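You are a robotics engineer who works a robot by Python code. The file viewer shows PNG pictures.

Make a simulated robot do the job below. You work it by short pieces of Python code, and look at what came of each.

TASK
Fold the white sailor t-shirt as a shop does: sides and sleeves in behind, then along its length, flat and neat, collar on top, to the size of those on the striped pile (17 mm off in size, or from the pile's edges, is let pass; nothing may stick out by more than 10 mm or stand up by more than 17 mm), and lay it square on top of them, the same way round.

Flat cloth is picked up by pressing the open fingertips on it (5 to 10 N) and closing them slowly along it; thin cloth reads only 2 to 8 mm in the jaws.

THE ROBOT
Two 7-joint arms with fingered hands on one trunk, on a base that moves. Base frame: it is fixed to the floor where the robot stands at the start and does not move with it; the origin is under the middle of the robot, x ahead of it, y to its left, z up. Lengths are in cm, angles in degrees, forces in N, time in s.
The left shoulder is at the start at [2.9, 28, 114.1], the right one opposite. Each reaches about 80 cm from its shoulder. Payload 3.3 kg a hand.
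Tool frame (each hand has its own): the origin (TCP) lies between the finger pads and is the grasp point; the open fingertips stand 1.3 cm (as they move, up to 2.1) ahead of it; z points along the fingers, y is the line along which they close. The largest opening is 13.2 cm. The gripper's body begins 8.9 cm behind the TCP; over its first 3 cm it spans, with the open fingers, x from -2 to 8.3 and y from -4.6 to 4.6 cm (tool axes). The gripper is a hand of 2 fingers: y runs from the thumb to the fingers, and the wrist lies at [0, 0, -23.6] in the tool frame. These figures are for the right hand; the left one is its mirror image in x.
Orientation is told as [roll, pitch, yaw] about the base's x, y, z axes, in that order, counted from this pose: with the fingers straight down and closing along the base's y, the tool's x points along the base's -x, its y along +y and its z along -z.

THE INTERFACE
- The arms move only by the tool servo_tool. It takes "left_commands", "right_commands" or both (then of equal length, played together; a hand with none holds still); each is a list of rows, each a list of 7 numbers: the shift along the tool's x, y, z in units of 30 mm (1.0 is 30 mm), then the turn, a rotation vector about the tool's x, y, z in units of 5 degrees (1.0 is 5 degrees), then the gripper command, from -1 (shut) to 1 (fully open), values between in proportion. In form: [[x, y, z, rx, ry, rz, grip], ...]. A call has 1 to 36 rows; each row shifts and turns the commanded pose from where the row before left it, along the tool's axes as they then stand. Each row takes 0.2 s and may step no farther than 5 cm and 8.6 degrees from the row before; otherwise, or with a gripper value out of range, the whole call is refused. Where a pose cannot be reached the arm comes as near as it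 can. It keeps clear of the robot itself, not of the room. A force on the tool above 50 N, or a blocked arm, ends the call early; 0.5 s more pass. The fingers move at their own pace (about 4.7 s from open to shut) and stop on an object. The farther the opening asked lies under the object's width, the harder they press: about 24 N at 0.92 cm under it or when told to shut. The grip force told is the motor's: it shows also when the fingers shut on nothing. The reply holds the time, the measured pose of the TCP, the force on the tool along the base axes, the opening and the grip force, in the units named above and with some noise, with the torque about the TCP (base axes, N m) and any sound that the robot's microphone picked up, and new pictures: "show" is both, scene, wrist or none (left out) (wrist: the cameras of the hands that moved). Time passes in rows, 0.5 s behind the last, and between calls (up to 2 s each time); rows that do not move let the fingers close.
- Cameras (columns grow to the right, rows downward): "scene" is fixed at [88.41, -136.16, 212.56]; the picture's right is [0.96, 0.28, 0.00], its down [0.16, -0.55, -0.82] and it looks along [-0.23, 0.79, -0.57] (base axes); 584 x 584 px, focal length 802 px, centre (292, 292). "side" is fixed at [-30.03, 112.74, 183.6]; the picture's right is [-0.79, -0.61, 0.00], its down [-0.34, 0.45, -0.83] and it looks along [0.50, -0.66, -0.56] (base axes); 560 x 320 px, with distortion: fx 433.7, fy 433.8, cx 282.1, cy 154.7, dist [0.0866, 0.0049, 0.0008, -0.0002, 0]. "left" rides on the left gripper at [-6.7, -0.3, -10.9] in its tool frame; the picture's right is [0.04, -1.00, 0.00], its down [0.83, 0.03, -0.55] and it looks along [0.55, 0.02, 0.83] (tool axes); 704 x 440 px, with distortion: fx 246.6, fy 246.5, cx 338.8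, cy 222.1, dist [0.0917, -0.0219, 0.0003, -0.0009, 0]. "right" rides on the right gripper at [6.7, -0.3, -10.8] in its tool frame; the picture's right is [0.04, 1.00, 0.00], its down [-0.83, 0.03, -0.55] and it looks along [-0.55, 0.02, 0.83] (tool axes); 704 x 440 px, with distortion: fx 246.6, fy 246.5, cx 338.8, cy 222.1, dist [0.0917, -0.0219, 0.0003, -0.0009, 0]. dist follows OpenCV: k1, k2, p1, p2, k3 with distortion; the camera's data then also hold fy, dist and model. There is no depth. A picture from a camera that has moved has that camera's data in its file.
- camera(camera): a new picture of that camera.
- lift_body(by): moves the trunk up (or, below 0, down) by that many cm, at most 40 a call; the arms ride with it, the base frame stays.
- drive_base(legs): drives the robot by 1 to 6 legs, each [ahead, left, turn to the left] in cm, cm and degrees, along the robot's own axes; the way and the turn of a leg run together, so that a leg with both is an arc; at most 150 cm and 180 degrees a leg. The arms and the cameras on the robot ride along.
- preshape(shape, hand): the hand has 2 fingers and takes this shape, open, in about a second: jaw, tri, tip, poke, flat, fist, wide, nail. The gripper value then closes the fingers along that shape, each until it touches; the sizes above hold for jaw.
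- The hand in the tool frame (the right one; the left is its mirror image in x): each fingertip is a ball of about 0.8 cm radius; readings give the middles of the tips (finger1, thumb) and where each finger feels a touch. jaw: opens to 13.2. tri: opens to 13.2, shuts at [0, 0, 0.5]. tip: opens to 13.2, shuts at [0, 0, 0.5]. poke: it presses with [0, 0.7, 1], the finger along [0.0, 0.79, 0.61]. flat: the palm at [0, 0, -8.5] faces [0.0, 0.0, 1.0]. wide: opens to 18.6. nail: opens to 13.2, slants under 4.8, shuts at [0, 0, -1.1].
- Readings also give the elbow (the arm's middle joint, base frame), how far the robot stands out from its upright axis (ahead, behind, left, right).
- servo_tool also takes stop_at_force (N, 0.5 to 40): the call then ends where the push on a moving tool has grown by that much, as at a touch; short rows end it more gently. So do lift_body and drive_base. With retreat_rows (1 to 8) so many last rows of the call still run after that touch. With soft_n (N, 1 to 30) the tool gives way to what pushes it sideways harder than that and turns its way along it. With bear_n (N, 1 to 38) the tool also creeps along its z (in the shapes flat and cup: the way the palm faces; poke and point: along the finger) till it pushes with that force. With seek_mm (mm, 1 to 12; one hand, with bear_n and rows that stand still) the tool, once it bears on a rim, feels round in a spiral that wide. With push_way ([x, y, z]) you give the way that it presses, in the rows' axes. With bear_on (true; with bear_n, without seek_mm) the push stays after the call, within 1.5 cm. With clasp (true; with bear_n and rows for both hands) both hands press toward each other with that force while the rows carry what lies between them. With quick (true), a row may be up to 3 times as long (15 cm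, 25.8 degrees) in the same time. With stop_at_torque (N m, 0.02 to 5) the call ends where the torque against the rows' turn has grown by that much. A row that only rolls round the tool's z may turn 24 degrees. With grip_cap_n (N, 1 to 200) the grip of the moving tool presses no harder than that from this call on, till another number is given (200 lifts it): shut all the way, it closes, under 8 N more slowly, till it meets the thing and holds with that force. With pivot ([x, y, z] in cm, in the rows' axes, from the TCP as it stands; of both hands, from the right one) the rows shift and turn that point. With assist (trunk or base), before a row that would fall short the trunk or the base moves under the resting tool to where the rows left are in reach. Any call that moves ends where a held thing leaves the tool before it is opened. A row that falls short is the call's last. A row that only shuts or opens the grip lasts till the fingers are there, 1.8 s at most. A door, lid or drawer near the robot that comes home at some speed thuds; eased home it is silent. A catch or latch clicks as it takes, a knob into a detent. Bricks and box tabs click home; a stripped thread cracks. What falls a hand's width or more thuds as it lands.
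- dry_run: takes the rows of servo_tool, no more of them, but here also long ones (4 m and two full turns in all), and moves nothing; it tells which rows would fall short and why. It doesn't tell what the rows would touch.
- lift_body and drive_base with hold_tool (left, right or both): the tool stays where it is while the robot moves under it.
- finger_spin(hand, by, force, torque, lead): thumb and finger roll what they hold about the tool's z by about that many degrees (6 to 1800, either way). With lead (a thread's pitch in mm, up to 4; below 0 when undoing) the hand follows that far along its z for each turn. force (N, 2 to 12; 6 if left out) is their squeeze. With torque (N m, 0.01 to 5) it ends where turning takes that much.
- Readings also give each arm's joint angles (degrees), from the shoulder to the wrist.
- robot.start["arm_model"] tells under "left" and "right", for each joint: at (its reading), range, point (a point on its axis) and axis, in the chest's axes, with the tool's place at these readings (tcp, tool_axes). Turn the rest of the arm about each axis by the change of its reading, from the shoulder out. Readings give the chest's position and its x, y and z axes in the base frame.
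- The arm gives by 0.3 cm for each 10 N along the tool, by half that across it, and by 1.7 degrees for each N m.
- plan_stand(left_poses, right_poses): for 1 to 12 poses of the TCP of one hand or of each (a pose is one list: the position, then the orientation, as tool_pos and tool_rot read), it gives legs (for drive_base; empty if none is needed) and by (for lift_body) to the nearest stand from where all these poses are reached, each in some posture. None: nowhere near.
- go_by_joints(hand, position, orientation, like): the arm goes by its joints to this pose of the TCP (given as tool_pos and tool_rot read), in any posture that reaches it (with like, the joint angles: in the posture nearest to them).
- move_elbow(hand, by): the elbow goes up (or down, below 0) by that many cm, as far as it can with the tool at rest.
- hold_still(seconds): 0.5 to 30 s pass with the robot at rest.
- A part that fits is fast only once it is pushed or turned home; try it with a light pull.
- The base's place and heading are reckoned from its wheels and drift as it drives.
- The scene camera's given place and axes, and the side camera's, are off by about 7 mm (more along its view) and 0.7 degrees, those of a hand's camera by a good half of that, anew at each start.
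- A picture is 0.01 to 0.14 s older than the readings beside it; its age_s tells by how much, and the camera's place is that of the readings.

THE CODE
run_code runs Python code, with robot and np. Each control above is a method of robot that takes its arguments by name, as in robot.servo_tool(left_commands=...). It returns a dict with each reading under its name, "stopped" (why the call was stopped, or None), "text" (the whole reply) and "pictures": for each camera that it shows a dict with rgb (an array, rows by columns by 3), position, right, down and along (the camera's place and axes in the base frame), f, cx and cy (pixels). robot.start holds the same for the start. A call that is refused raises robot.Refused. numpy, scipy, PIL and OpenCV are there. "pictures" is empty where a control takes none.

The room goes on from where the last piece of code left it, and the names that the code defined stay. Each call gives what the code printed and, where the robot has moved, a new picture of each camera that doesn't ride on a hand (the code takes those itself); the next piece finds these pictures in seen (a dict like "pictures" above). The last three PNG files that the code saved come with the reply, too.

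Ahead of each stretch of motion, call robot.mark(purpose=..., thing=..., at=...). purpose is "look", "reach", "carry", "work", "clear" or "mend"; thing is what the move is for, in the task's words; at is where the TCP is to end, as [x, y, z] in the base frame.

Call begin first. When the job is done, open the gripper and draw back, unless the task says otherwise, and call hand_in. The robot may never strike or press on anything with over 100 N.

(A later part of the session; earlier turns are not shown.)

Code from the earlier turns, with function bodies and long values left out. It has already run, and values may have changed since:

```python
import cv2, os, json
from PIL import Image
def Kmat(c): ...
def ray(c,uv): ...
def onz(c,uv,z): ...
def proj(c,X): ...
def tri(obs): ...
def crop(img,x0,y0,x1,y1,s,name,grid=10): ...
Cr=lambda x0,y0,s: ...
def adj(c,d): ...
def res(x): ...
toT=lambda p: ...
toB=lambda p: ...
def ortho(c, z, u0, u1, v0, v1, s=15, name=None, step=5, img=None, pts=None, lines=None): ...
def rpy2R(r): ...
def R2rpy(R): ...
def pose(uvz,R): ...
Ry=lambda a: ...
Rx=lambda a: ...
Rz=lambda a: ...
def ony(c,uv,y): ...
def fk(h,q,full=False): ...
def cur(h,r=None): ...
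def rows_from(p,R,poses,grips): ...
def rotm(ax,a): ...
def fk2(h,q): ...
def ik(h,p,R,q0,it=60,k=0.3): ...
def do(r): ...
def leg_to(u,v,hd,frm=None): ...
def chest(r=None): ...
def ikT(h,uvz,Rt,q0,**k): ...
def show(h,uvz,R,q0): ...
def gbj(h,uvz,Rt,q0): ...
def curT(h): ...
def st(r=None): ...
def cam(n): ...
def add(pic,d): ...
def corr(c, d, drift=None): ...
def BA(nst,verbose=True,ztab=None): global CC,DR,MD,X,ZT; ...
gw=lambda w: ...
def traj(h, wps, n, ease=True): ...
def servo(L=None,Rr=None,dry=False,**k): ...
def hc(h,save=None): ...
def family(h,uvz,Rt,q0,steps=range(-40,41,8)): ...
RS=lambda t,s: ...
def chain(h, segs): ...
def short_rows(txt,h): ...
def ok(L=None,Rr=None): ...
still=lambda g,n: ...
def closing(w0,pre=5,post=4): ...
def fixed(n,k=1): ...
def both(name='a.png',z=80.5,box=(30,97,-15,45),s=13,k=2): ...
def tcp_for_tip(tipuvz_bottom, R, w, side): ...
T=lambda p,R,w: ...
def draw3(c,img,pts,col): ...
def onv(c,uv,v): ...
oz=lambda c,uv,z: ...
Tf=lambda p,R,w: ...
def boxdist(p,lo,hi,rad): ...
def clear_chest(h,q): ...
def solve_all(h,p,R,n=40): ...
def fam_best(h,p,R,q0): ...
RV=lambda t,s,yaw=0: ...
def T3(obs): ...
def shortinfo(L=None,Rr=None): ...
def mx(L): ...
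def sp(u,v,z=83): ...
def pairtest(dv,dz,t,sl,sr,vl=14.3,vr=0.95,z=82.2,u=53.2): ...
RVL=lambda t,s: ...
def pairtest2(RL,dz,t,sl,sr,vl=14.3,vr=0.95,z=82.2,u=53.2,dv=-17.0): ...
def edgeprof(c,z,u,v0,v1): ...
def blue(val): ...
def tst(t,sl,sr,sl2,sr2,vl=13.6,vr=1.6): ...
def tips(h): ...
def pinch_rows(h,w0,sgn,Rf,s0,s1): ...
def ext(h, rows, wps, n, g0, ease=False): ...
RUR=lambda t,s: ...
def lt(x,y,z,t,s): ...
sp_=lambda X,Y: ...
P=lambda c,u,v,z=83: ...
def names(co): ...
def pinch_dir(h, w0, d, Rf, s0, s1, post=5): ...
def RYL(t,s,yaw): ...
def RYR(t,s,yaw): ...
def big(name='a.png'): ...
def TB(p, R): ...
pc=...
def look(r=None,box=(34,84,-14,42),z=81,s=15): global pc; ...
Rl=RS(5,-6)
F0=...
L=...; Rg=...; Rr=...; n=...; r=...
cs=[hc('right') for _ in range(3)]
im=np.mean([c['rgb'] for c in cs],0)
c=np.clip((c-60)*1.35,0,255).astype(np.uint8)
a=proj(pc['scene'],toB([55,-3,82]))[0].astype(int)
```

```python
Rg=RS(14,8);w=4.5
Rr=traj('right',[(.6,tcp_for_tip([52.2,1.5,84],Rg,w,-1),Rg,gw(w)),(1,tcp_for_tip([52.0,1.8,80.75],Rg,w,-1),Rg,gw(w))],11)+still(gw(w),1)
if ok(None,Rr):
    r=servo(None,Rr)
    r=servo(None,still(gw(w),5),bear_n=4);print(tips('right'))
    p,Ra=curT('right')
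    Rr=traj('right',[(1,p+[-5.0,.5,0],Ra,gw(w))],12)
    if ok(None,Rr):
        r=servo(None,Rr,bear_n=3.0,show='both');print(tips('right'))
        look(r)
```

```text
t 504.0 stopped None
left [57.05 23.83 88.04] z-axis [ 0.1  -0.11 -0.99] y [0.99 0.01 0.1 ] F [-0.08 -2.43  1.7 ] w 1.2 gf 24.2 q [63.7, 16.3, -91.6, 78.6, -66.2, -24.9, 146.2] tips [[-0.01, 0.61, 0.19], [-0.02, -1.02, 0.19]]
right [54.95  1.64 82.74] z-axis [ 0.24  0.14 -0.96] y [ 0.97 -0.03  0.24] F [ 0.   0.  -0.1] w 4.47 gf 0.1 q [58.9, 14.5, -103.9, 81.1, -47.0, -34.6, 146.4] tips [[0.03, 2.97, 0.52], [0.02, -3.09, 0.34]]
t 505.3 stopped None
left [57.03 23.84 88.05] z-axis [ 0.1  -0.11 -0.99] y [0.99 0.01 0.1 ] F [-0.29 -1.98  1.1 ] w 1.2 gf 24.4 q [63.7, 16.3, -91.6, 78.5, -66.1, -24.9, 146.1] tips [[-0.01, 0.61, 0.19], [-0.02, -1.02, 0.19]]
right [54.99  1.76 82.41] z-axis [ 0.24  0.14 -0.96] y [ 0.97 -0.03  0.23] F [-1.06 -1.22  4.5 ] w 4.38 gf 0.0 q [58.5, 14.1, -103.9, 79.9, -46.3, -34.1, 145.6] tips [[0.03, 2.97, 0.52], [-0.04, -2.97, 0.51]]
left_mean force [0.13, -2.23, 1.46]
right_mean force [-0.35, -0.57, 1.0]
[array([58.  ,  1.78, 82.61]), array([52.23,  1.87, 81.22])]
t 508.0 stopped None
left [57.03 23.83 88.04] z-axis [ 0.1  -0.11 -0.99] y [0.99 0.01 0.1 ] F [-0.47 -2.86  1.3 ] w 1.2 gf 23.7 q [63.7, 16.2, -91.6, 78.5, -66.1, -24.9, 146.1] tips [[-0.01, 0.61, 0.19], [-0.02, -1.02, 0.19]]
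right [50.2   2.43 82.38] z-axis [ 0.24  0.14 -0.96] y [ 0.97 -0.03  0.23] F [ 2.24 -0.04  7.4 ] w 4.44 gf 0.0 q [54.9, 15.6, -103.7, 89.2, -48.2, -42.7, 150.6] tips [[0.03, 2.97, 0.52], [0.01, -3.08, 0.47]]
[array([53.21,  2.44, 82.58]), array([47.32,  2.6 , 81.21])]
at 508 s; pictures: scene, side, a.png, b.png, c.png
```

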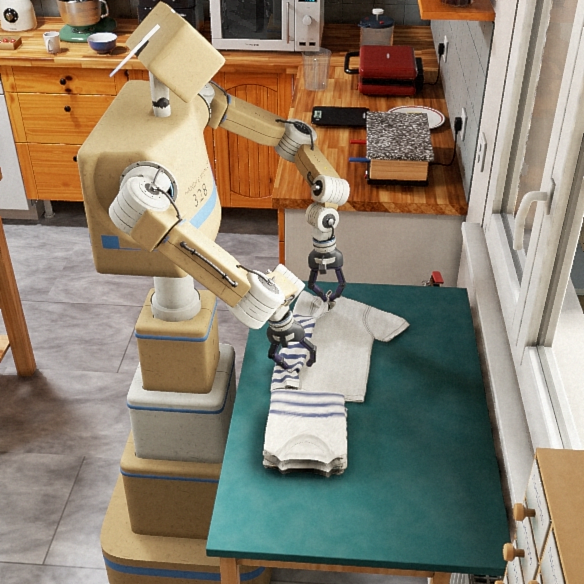

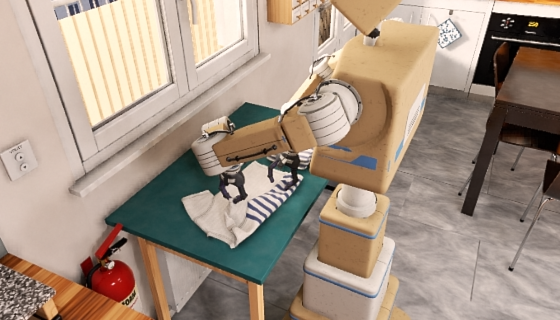

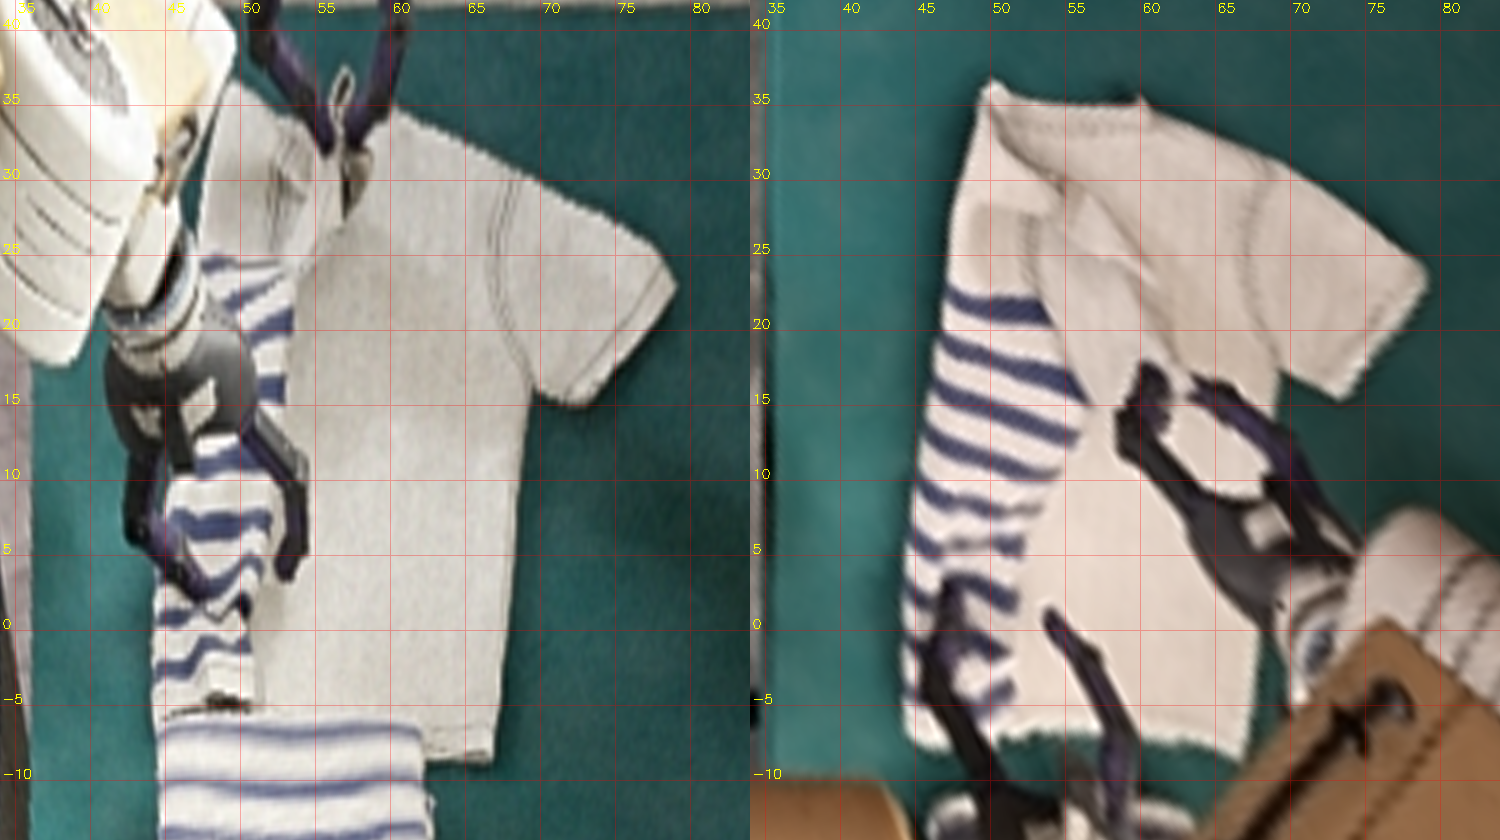

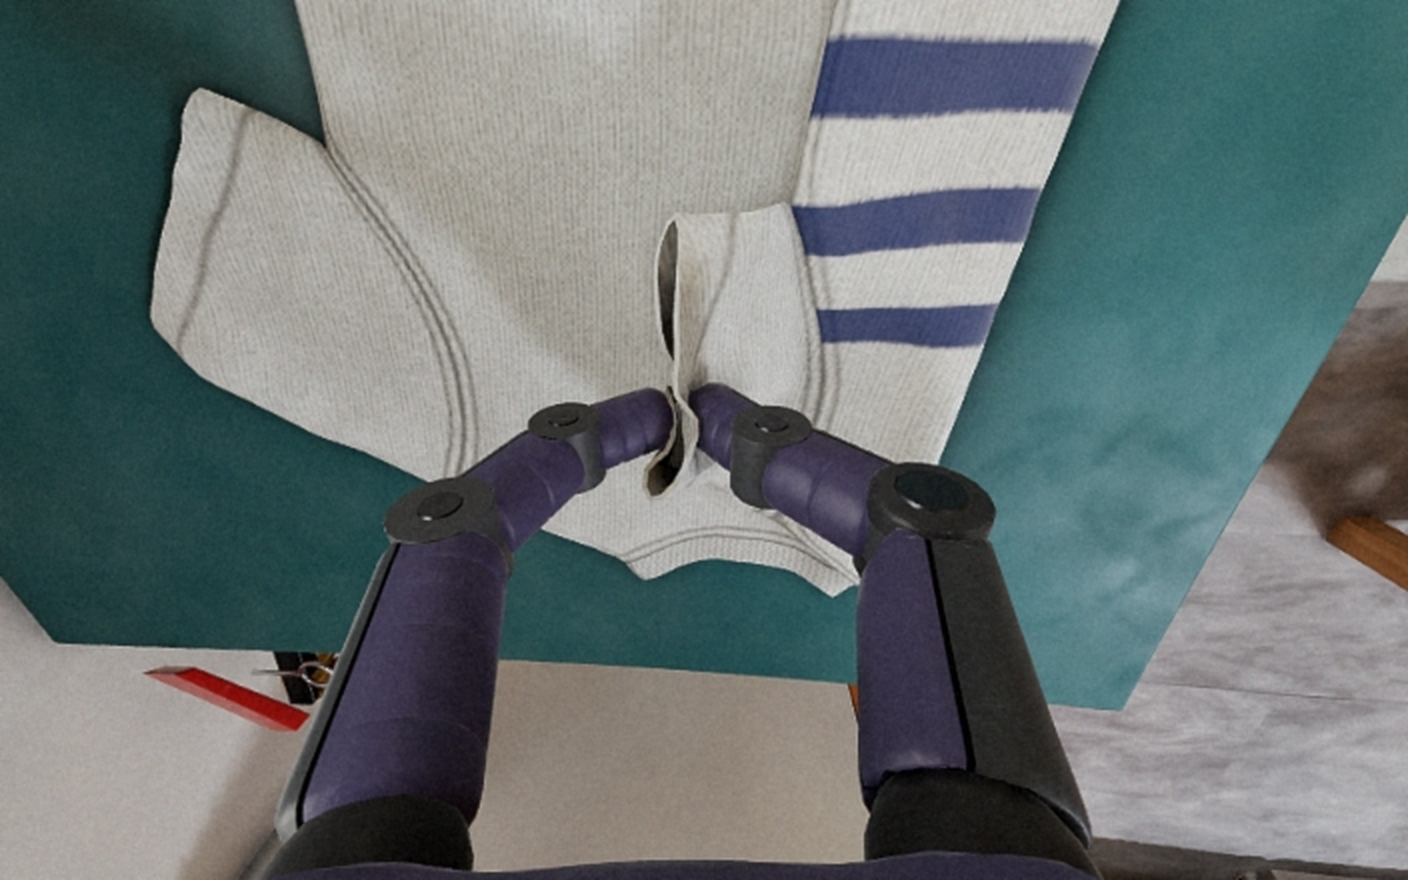

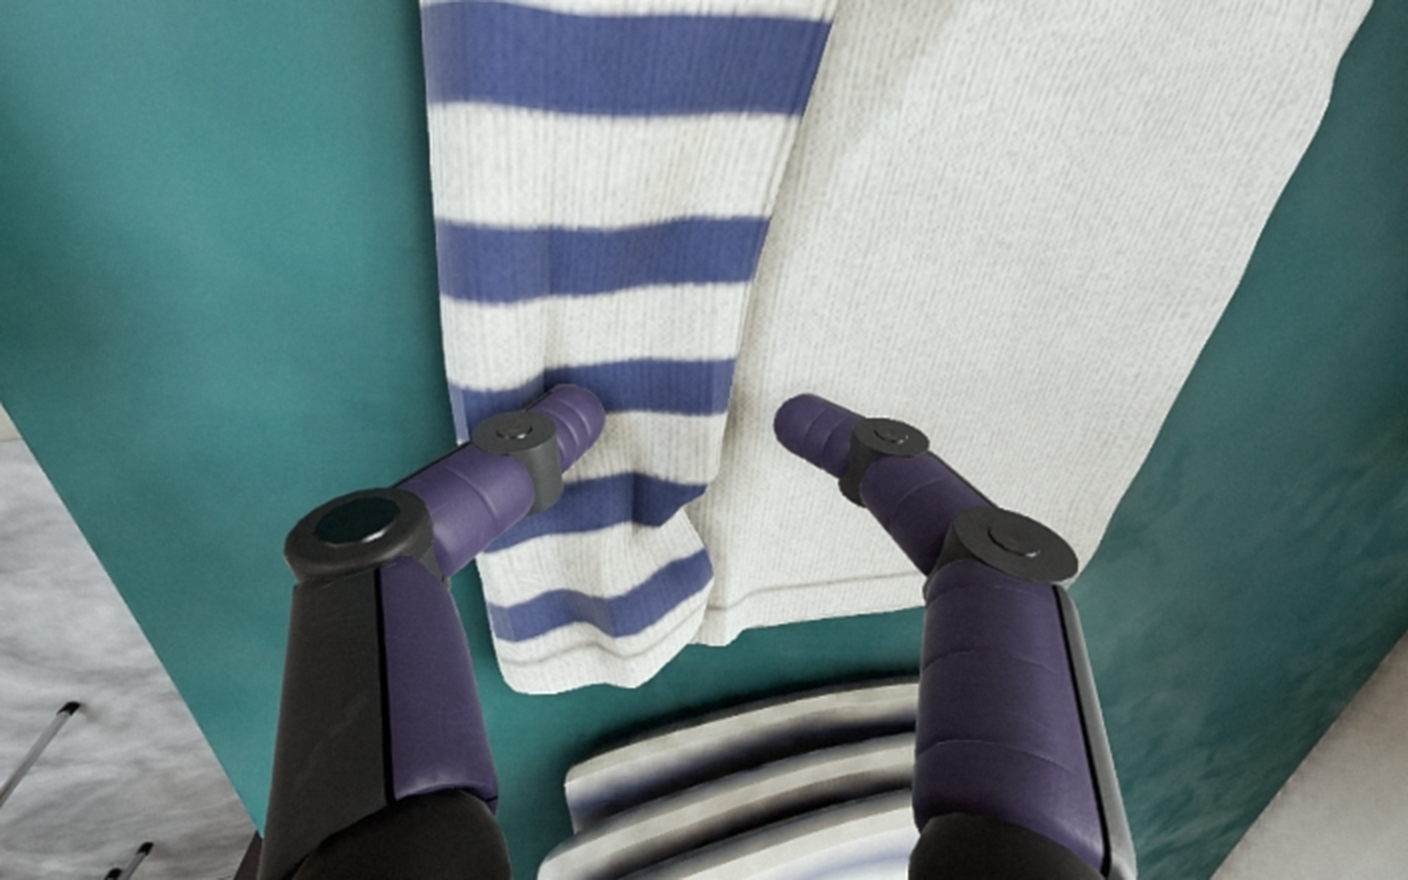

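```python
p,_=curT('right')
Rr=traj('right',[(1,tcp_for_tip([47.35,2.6,80.45],RS(8,8),4.45,-1),RS(8,8),gw(4.45))],3)
r=servo(None,Rr,bear_n=4);print(tips('right'))
Rr=pinch_dir('right',4.45,[-1,0,0],lambda t:RS(t,8),8,13)
if ok(None,Rr):
    ta=r['t'];r=servo(None,Rr,bear_n=4);print(r['t']-ta,len(Rr),tips('right'))
    if r['right_width']<1.8 and r['t']-ta>4:
        n=20
        Rr=traj('right',[(.35,[47.2,2.6,84.8],RS(8,8),-1),(.7,[43.8,2.7,86.5],RS(2,8),-1),(1,[40.8,2.8,85.8],RS(-4,8),-1)],n)
        L=traj('left',[(.35,[53,24,91.5],RS(2,-6),-1),(.7,[46,24.3,93.3],RS(-4,-6),-1),(1,[40,24.5,92],RS(-8,-6),-1)],n)
        if ok(L,Rr):
            r=servo(L,Rr,show='both');look(r,box=(30,80,-14,42))
```

```text
t 509.4 stopped None
left [57.03 23.83 88.05] z-axis [ 0.1  -0.11 -0.99] y [0.99 0.01 0.1 ] F [-0.49 -2.45  1.3 ] w 1.2 gf 24.3 q [63.7, 16.3, -91.6, 78.6, -66.2, -24.9, 146.2] tips [[-0.01, 0.61, 0.19], [-0.02, -1.02, 0.19]]
right [50.23  2.38 82.28] z-axis [ 0.15  0.14 -0.98] y [ 0.99 -0.03  0.14] F [0.65 0.69 2.8 ] w 4.71 gf 0.1 q [55.7, 14.3, -101.0, 84.5, -53.3, -35.2, 150.6] tips [[0.03, 2.97, 0.52], [-0.05, -3.49, 0.63]]
[array([53.24,  2.41, 82.2 ]), array([46.87,  2.51, 81.16])]
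t 514.6 stopped None
left [57.03 23.83 88.04] z-axis [ 0.1  -0.11 -0.99] y [0.99 0.01 0.1 ] F [-0.67 -2.31  1.4 ] w 1.2 gf 23.9 q [63.7, 16.2, -91.6, 78.5, -66.1, -24.9, 146.1] tips [[-0.01, 0.61, 0.19], [-0.02, -1.02, 0.19]]
right [48.6   2.4  81.66] z-axis [ 0.23  0.13 -0.97] y [ 0.97 -0.02  0.22] F [ 0.22 -0.45  4.2 ] w 1.02 gf 23.9 q [52.9, 15.5, -103.6, 89.9, -48.5, -44.5, 150.5] tips [[0.06, 0.8, 0.31], [-0.05, -0.79, 0.25]]
left_mean force [-0.03, -2.44, 1.37]
right_mean force [0.31, -0.15, 3.97]
5.2000000000000455 25 [array([49.45,  2.49, 81.55]), array([47.89,  2.4 , 81.23])]
left hand would fall short: row 15, 17 (row 15: joint 5, 7 at its end (1 is at the shoulder); short by 1.3 cm and 1.0 degrees; another posture of the arm reaches the last pose; with assist the robot looks for a place from which the rows are in reach)
left fingertips at the last pose, as now bent (base frame): [[35.1, 31.9, 91.7], [33.5, 31.6, 91.9]]
right fingertips at the last pose, as now bent (base frame): [[40.2, 10.9, 85.3], [38.7, 10.6, 85.5]]
at 515 s; pictures: scene, side
```

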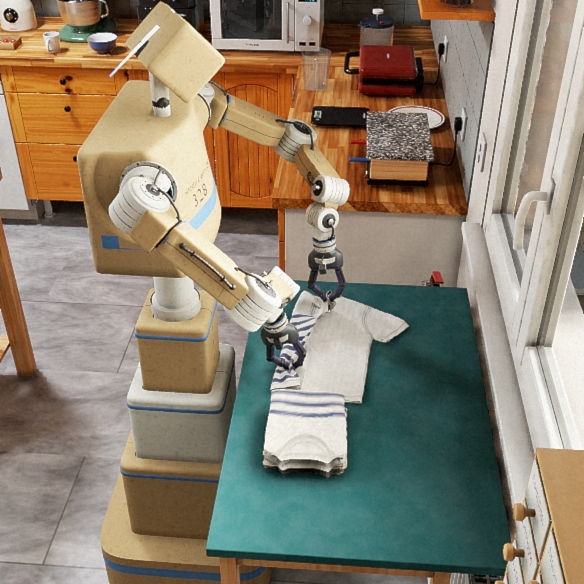

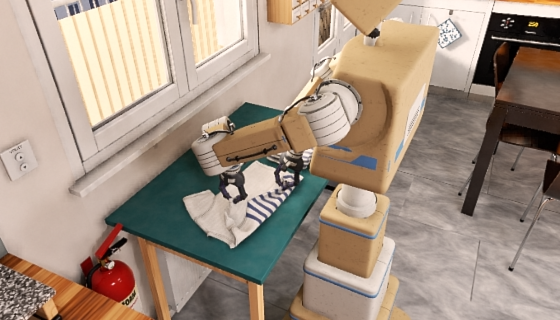

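```python
n=20
Rr=traj('right',[(.35,[47.2,2.6,84.8],RS(8,8),-1),(.7,[43.8,2.7,86.5],RS(2,8),-1),(1,[40.8,2.8,85.8],RS(-4,8),-1)],n)
for yw,s_,tt_ in[(78,-8,-12),(70,-10,-14),(60,-10,-14)]:
    L=traj('left',[(.35,[53,24,91.5],RYL(1,-7,(90*2+yw)/3),-1),(.7,[46,24.3,93.3],RYL(tt_*.6,s_,(90+2*yw)/3),-1),(1,[40.5,24.5,92],RYL(tt_,s_,yw),-1)],n)
    if ok(L,Rr):
        print(yw);r=servo(L,Rr,show='both');look(r,box=(30,80,-14,42));break
```

```text
78
t 519.6 stopped None
left [40.52 24.37 91.98] z-axis [-0.21 -0.13 -0.97] y [ 0.96 -0.23 -0.17] F [ 0.06 -1.75  2.3 ] w 1.17 gf 23.4 q [69.5, 22.0, -100.9, 110.1, -71.7, -12.2, 162.8] tips [[-0.01, 0.61, 0.19], [-0.02, -1.02, 0.19]]
right [40.85  2.82 85.68] z-axis [-0.07  0.14 -0.99] y [ 1.    0.   -0.07] F [-0.08 -0.39 -0.3 ] w 0.96 gf 24.3 q [54.0, 15.1, -95.4, 98.5, -71.1, -31.6, 167.0] tips [[0.06, 0.8, 0.31], [0.0, -0.84, 0.3]]
at 520 s; pictures: scene, side, a.png, b.png, c.png
```

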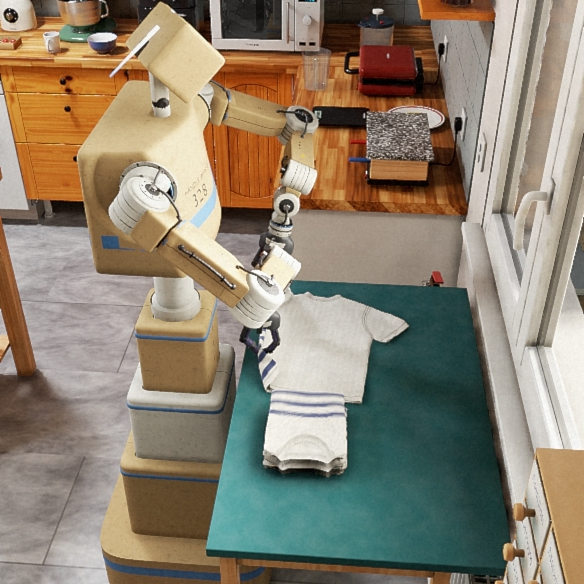

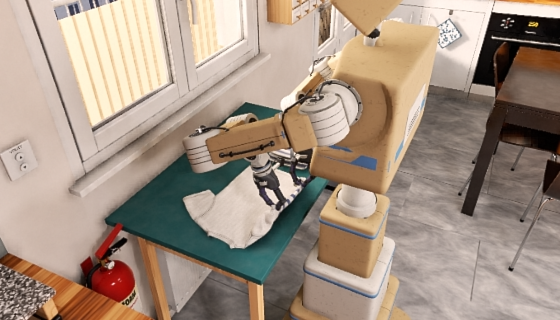

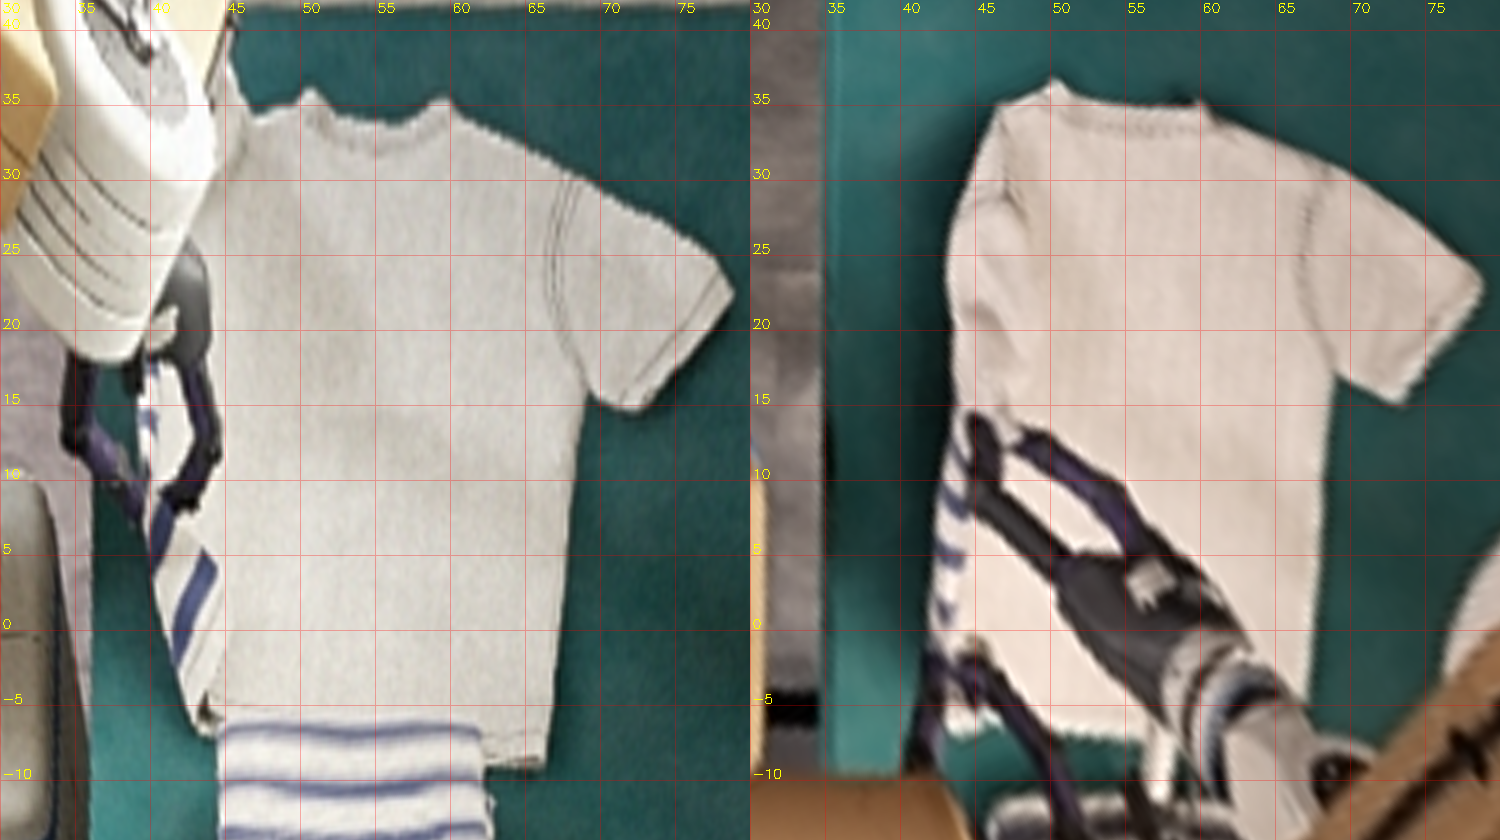

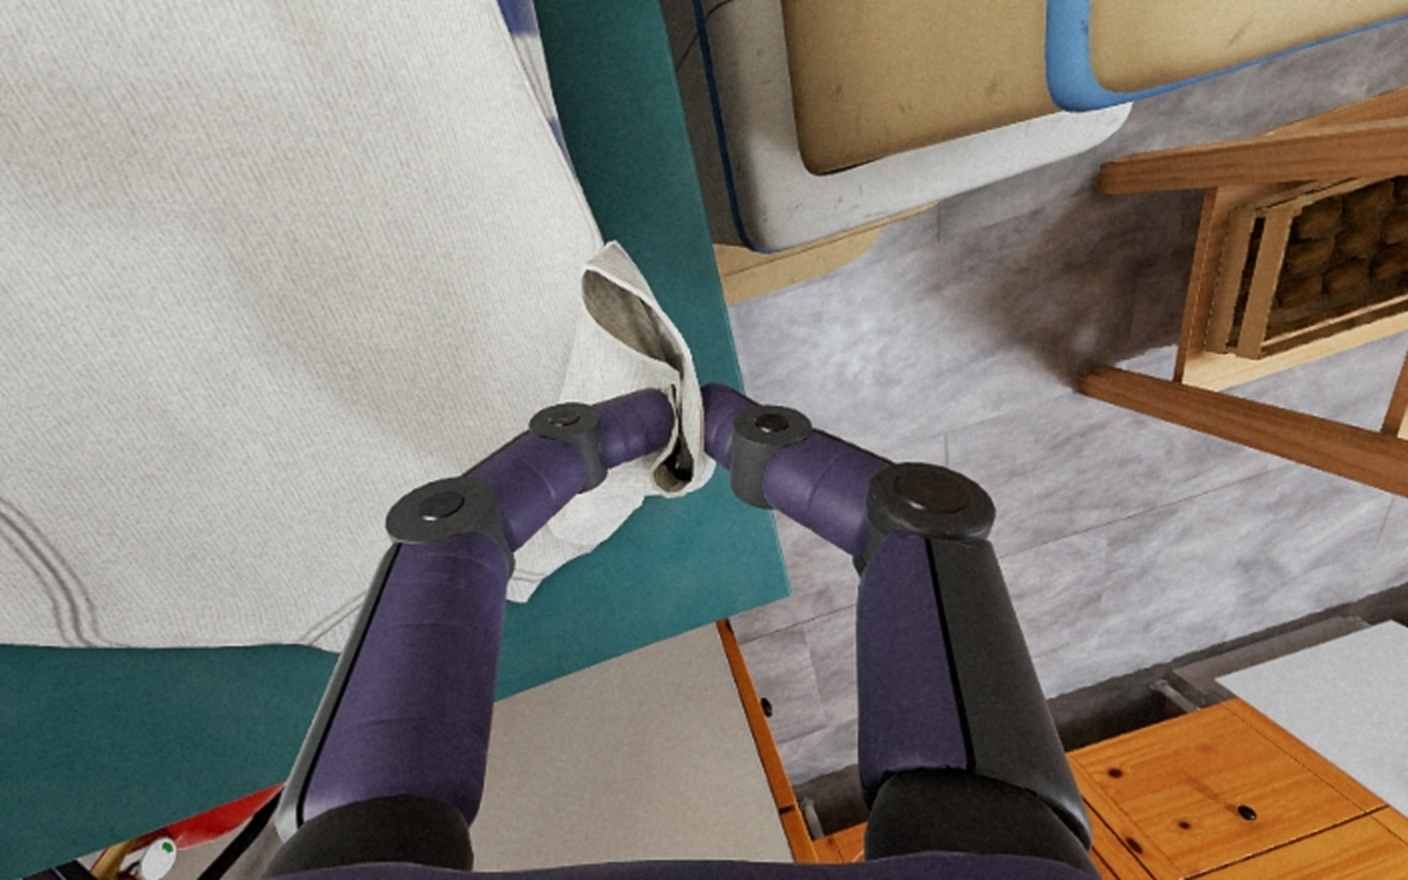

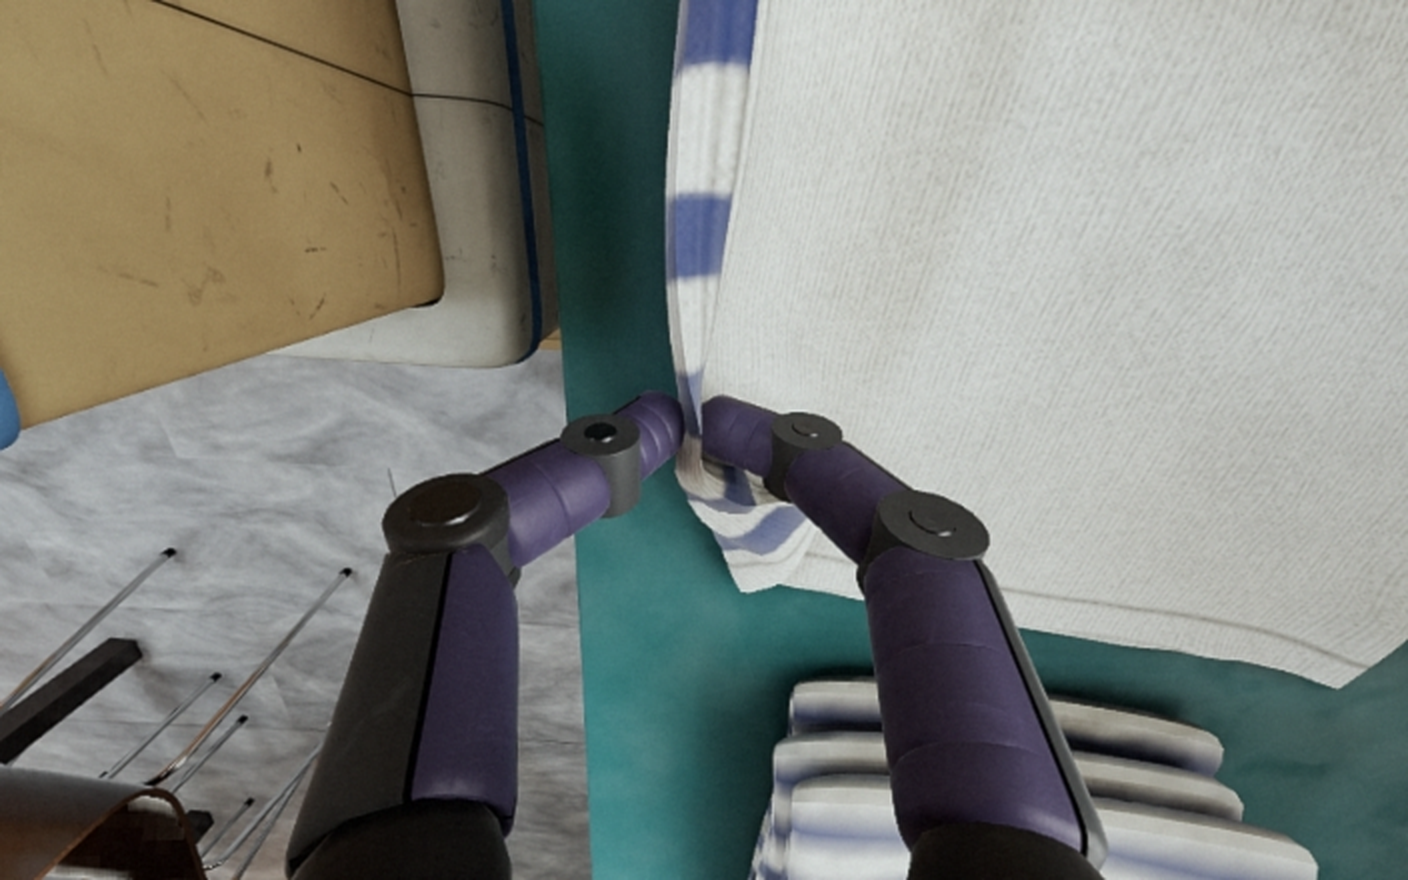

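```python
cs=[hc('right') for _ in range(2)];im=np.mean([c['rgb'] for c in cs],0)
c=im[185:315,315:455];c=np.clip((c-40)*1.25,0,255).astype(np.uint8)
Image.fromarray(cv2.resize(c,(1120,1040),interpolation=cv2.INTER_CUBIC)).save('b.png')
pc['scene']=fixed('scene',3)
a=proj(pc['scene'],toB([43,-2,84]))[0].astype(int)
Image.fromarray(cv2.resize(pc['scene']['rgb'][a[1]-35:a[1]+30,a[0]-30:a[0]+30],(1020,1105),interpolation=cv2.INTER_CUBIC)).save('a.png')
```

```text
at 520 s; pictures: b.png, a.png
```

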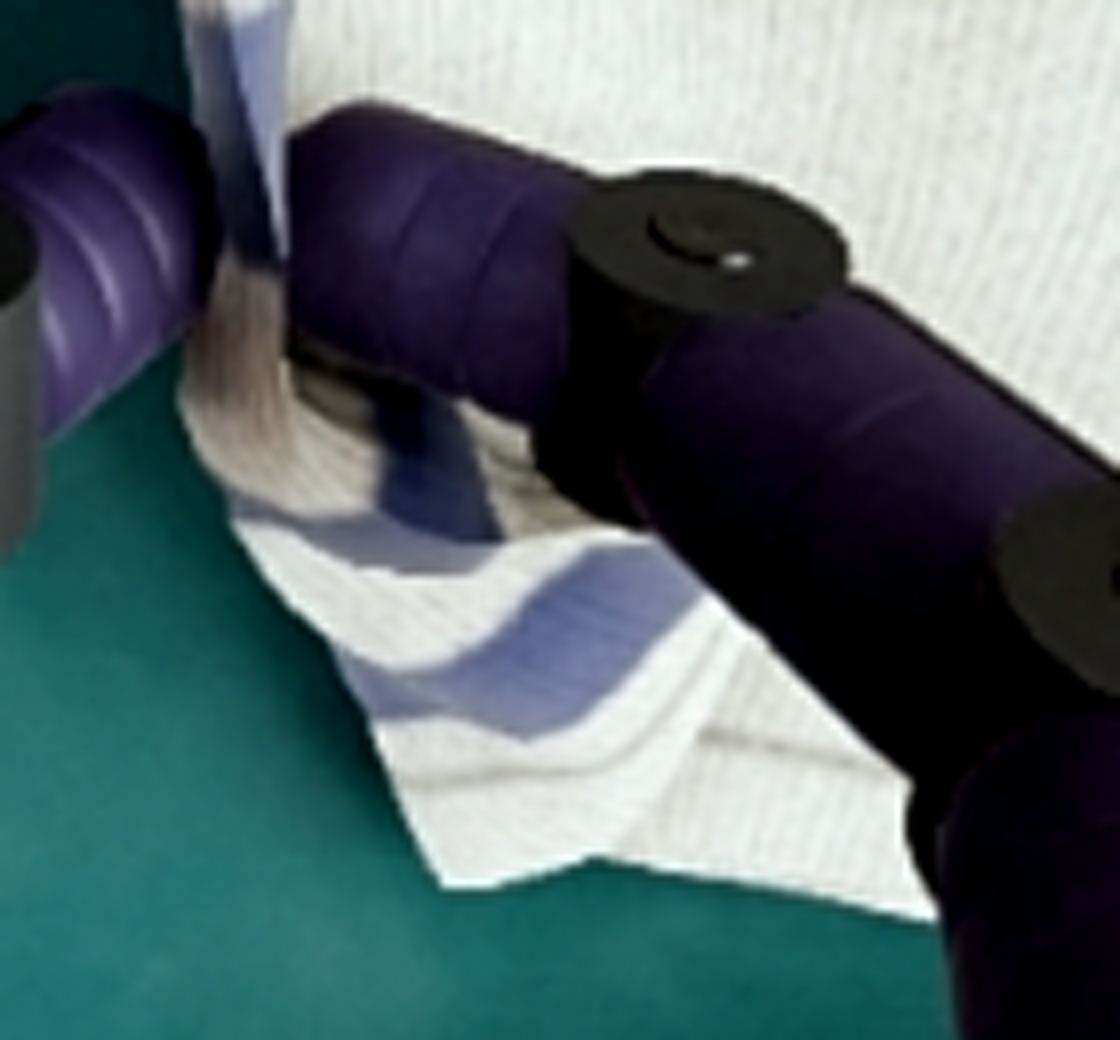

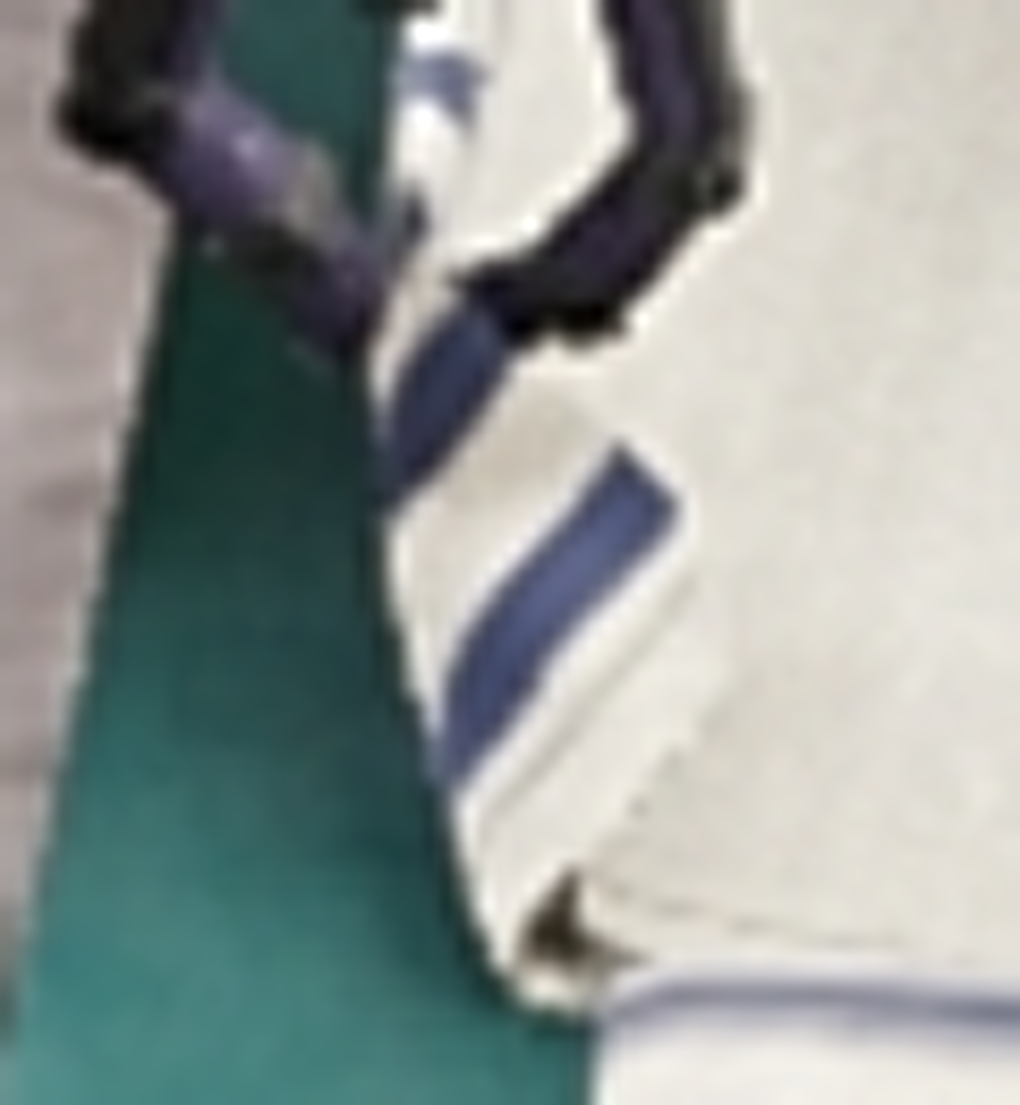

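```python
n=24
Rr=traj('right',[(.3,[42.6,2.7,86.3],RS(-3,8),-1),(.65,[45.8,2.5,85.3],RS(-3,8),-1),(1,[48.0,2.3,82.9],RS(-4,8),-1)],n)
L=traj('left',[(.3,[45.5,24,92.5],RYL(-9,-7,82),-1),(.65,[52.5,23.4,89.8],RYL(-6,-6,87),-1),(1,[57.3,22.7,83.8],RYL(-5,-6,88),-1)],n)
if ok(L,Rr):
    robot.mark(purpose='work',thing='near side and sleeve of the white sailor t-shirt',at=list(map(float,toB([57.5,22.7,83.5]))))
    r=servo(L,Rr,show='both');look(r,box=(30,80,-14,42))
```

```text
t 525.9 stopped None
left [57.31 22.57 83.72] z-axis [-0.09 -0.11 -0.99] y [ 1.   -0.05 -0.08] F [-0.24 -1.69  2.2 ] w 1.17 gf 24.0 q [66.8, 1.3, -107.6, 47.5, -59.8, 2.0, 135.8] tips [[-0.01, 0.61, 0.19], [-0.02, -1.02, 0.19]]
right [47.98  2.32 82.85] z-axis [-0.08  0.14 -0.99] y [ 1.    0.01 -0.07] F [ 0.04 -0.31 -0.2 ] w 0.96 gf 24.2 q [56.4, 12.0, -95.6, 77.1, -63.6, -21.5, 148.5] tips [[0.06, 0.8, 0.31], [0.0, -0.84, 0.3]]
at 527 s; pictures: scene, side, a.png, b.png, c.png
```

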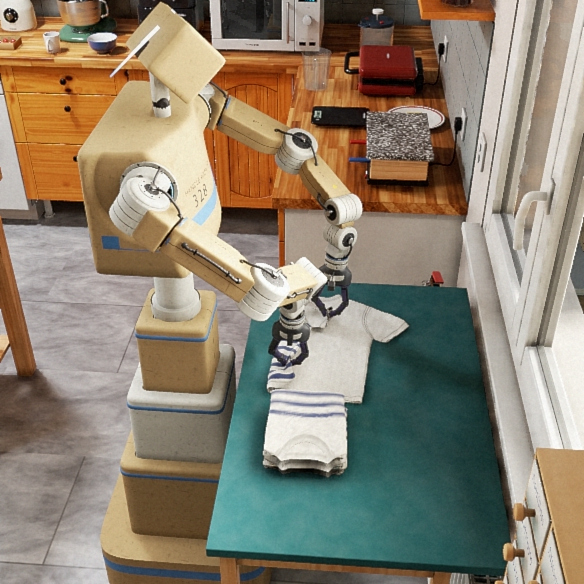

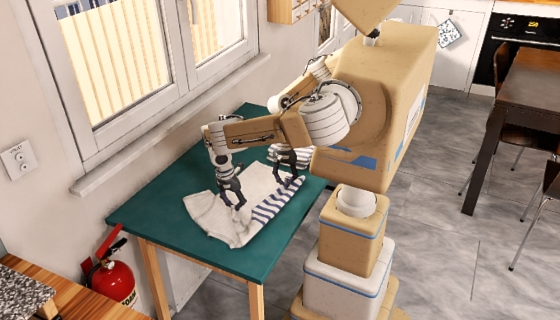

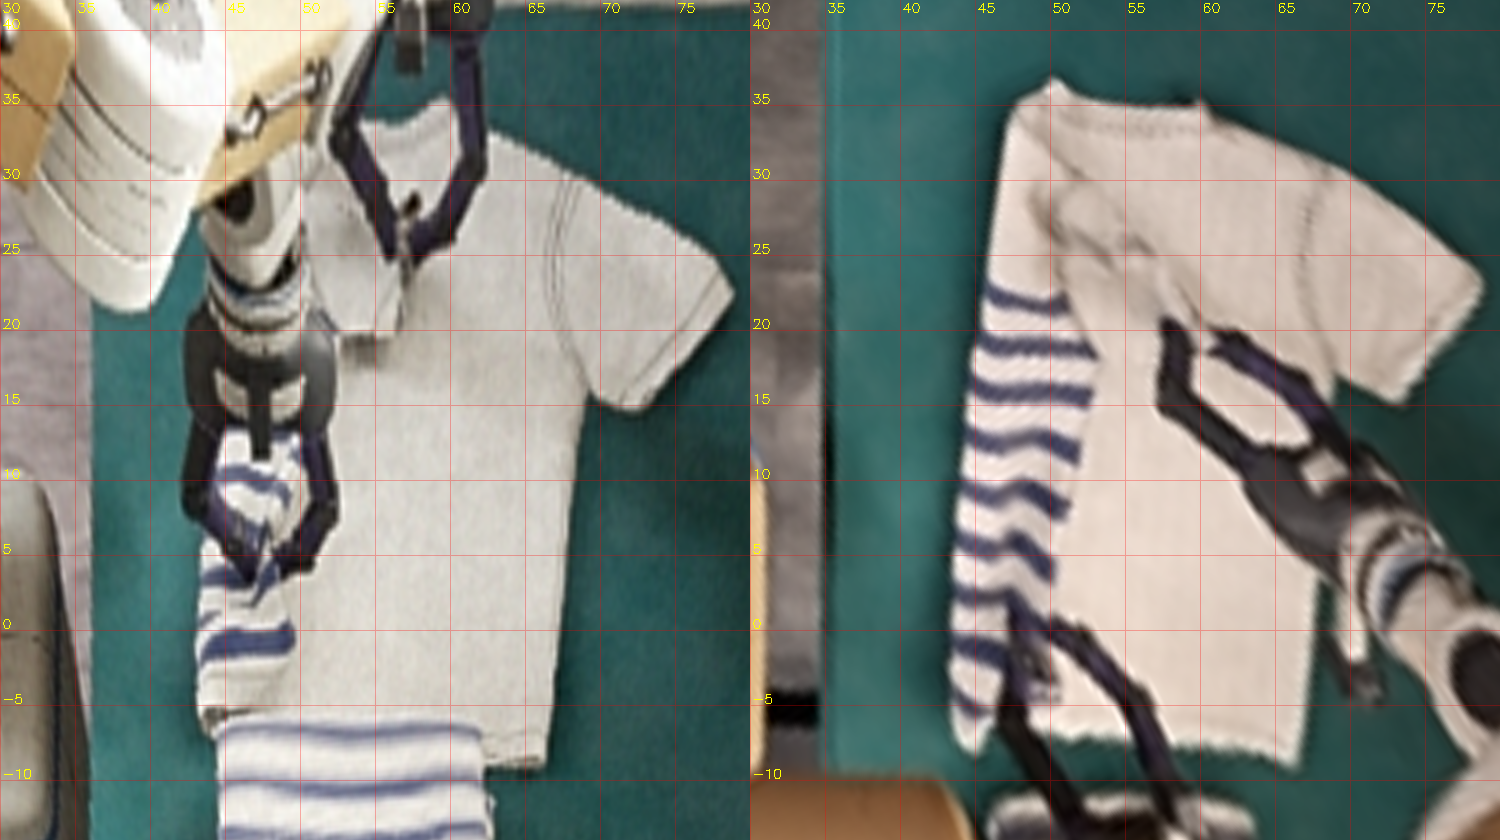

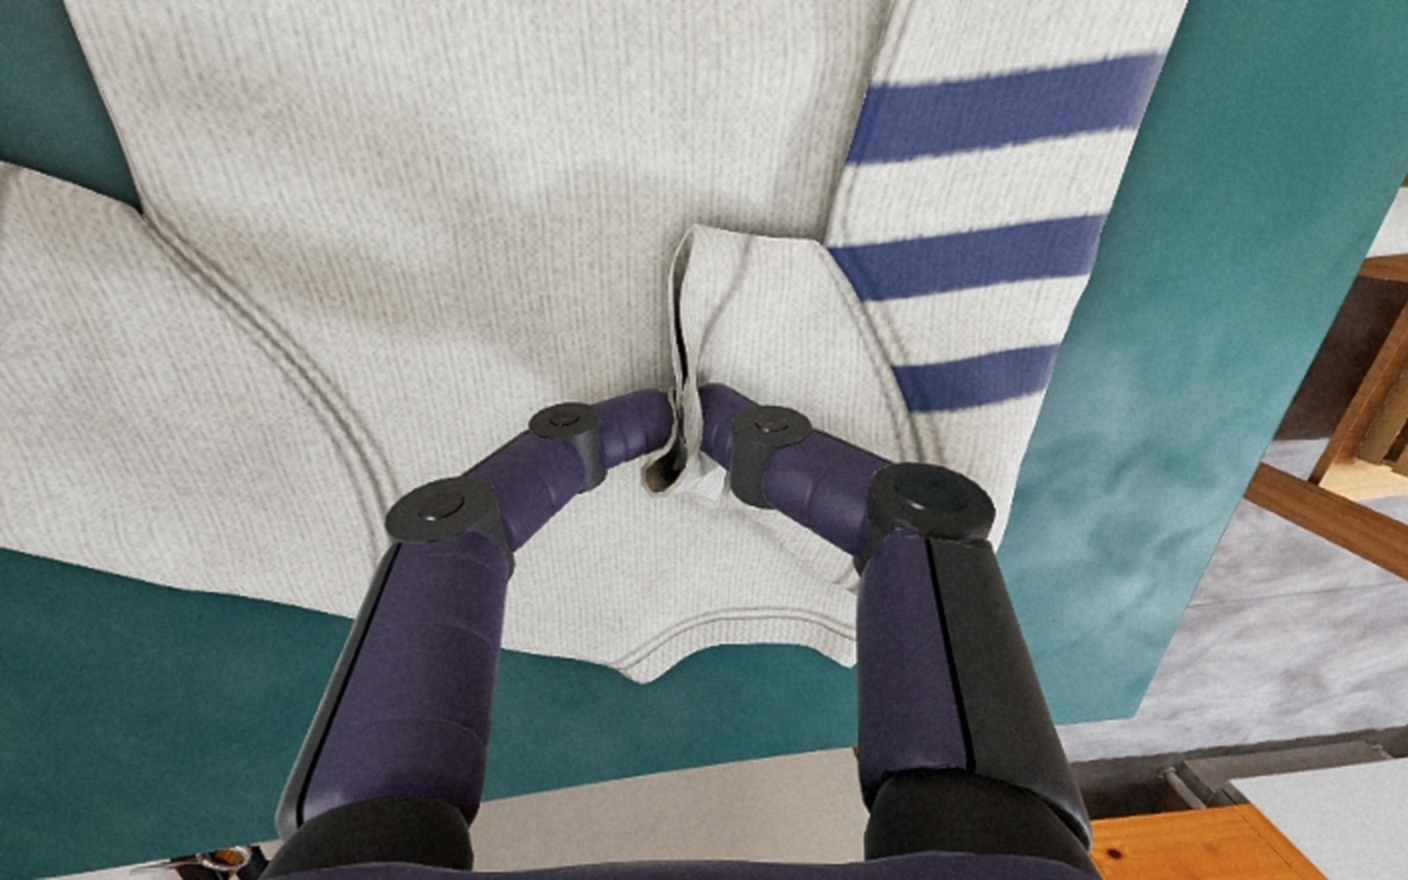

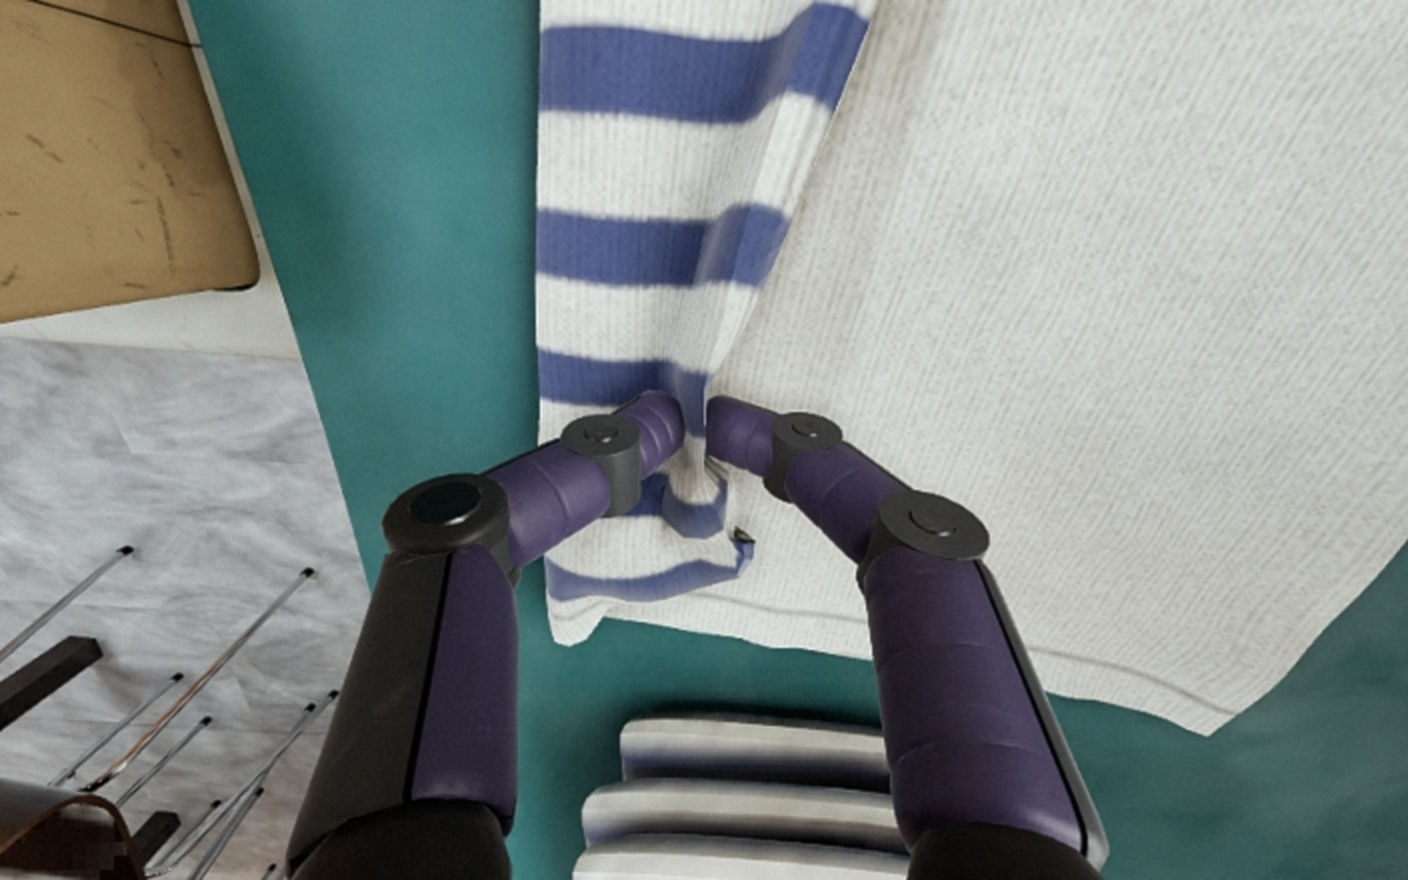

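```python
n=12
Rr=traj('right',[(.5,[49.2,2.3,82.9],RS(0,8),gw(3)),(1,[52.0,2.3,83.6],RS(4,8),gw(3.6))],n,ease=False)
L=traj('left',[(.5,[58.9,22.6,83.2],RYL(0,-6,88),gw(3)),(1,[62.5,22.7,83.4],RYL(6,-6,88),gw(3.6))],n,ease=False)
n2=24
Rr=ext('right',Rr,[(.25,[52,1,87.5],RYR(2,12,-52),gw(3)),(1,[47.5,-6.5,88],RYR(0,24,90),gw(3))],n2,gw(3.6))
L=ext('left',L,[(.3,[63,22.7,87],RYL(6,-6,75),gw(3)),(1,[55,20,93],RYL(4,-12,10),gw(3))],n2,gw(3.6),ease=True)
print(mx(L),mx(Rr))
if max(mx(L)[1],mx(Rr)[1])<8.55 and ok(L,Rr):
    r=servo(L,Rr,show='both');look(r,box=(30,80,-14,42))
```

```text
(0.97, 5.79) (0.88, 9.09)
at 527 s; pictures: none, as the robot has not moved
```

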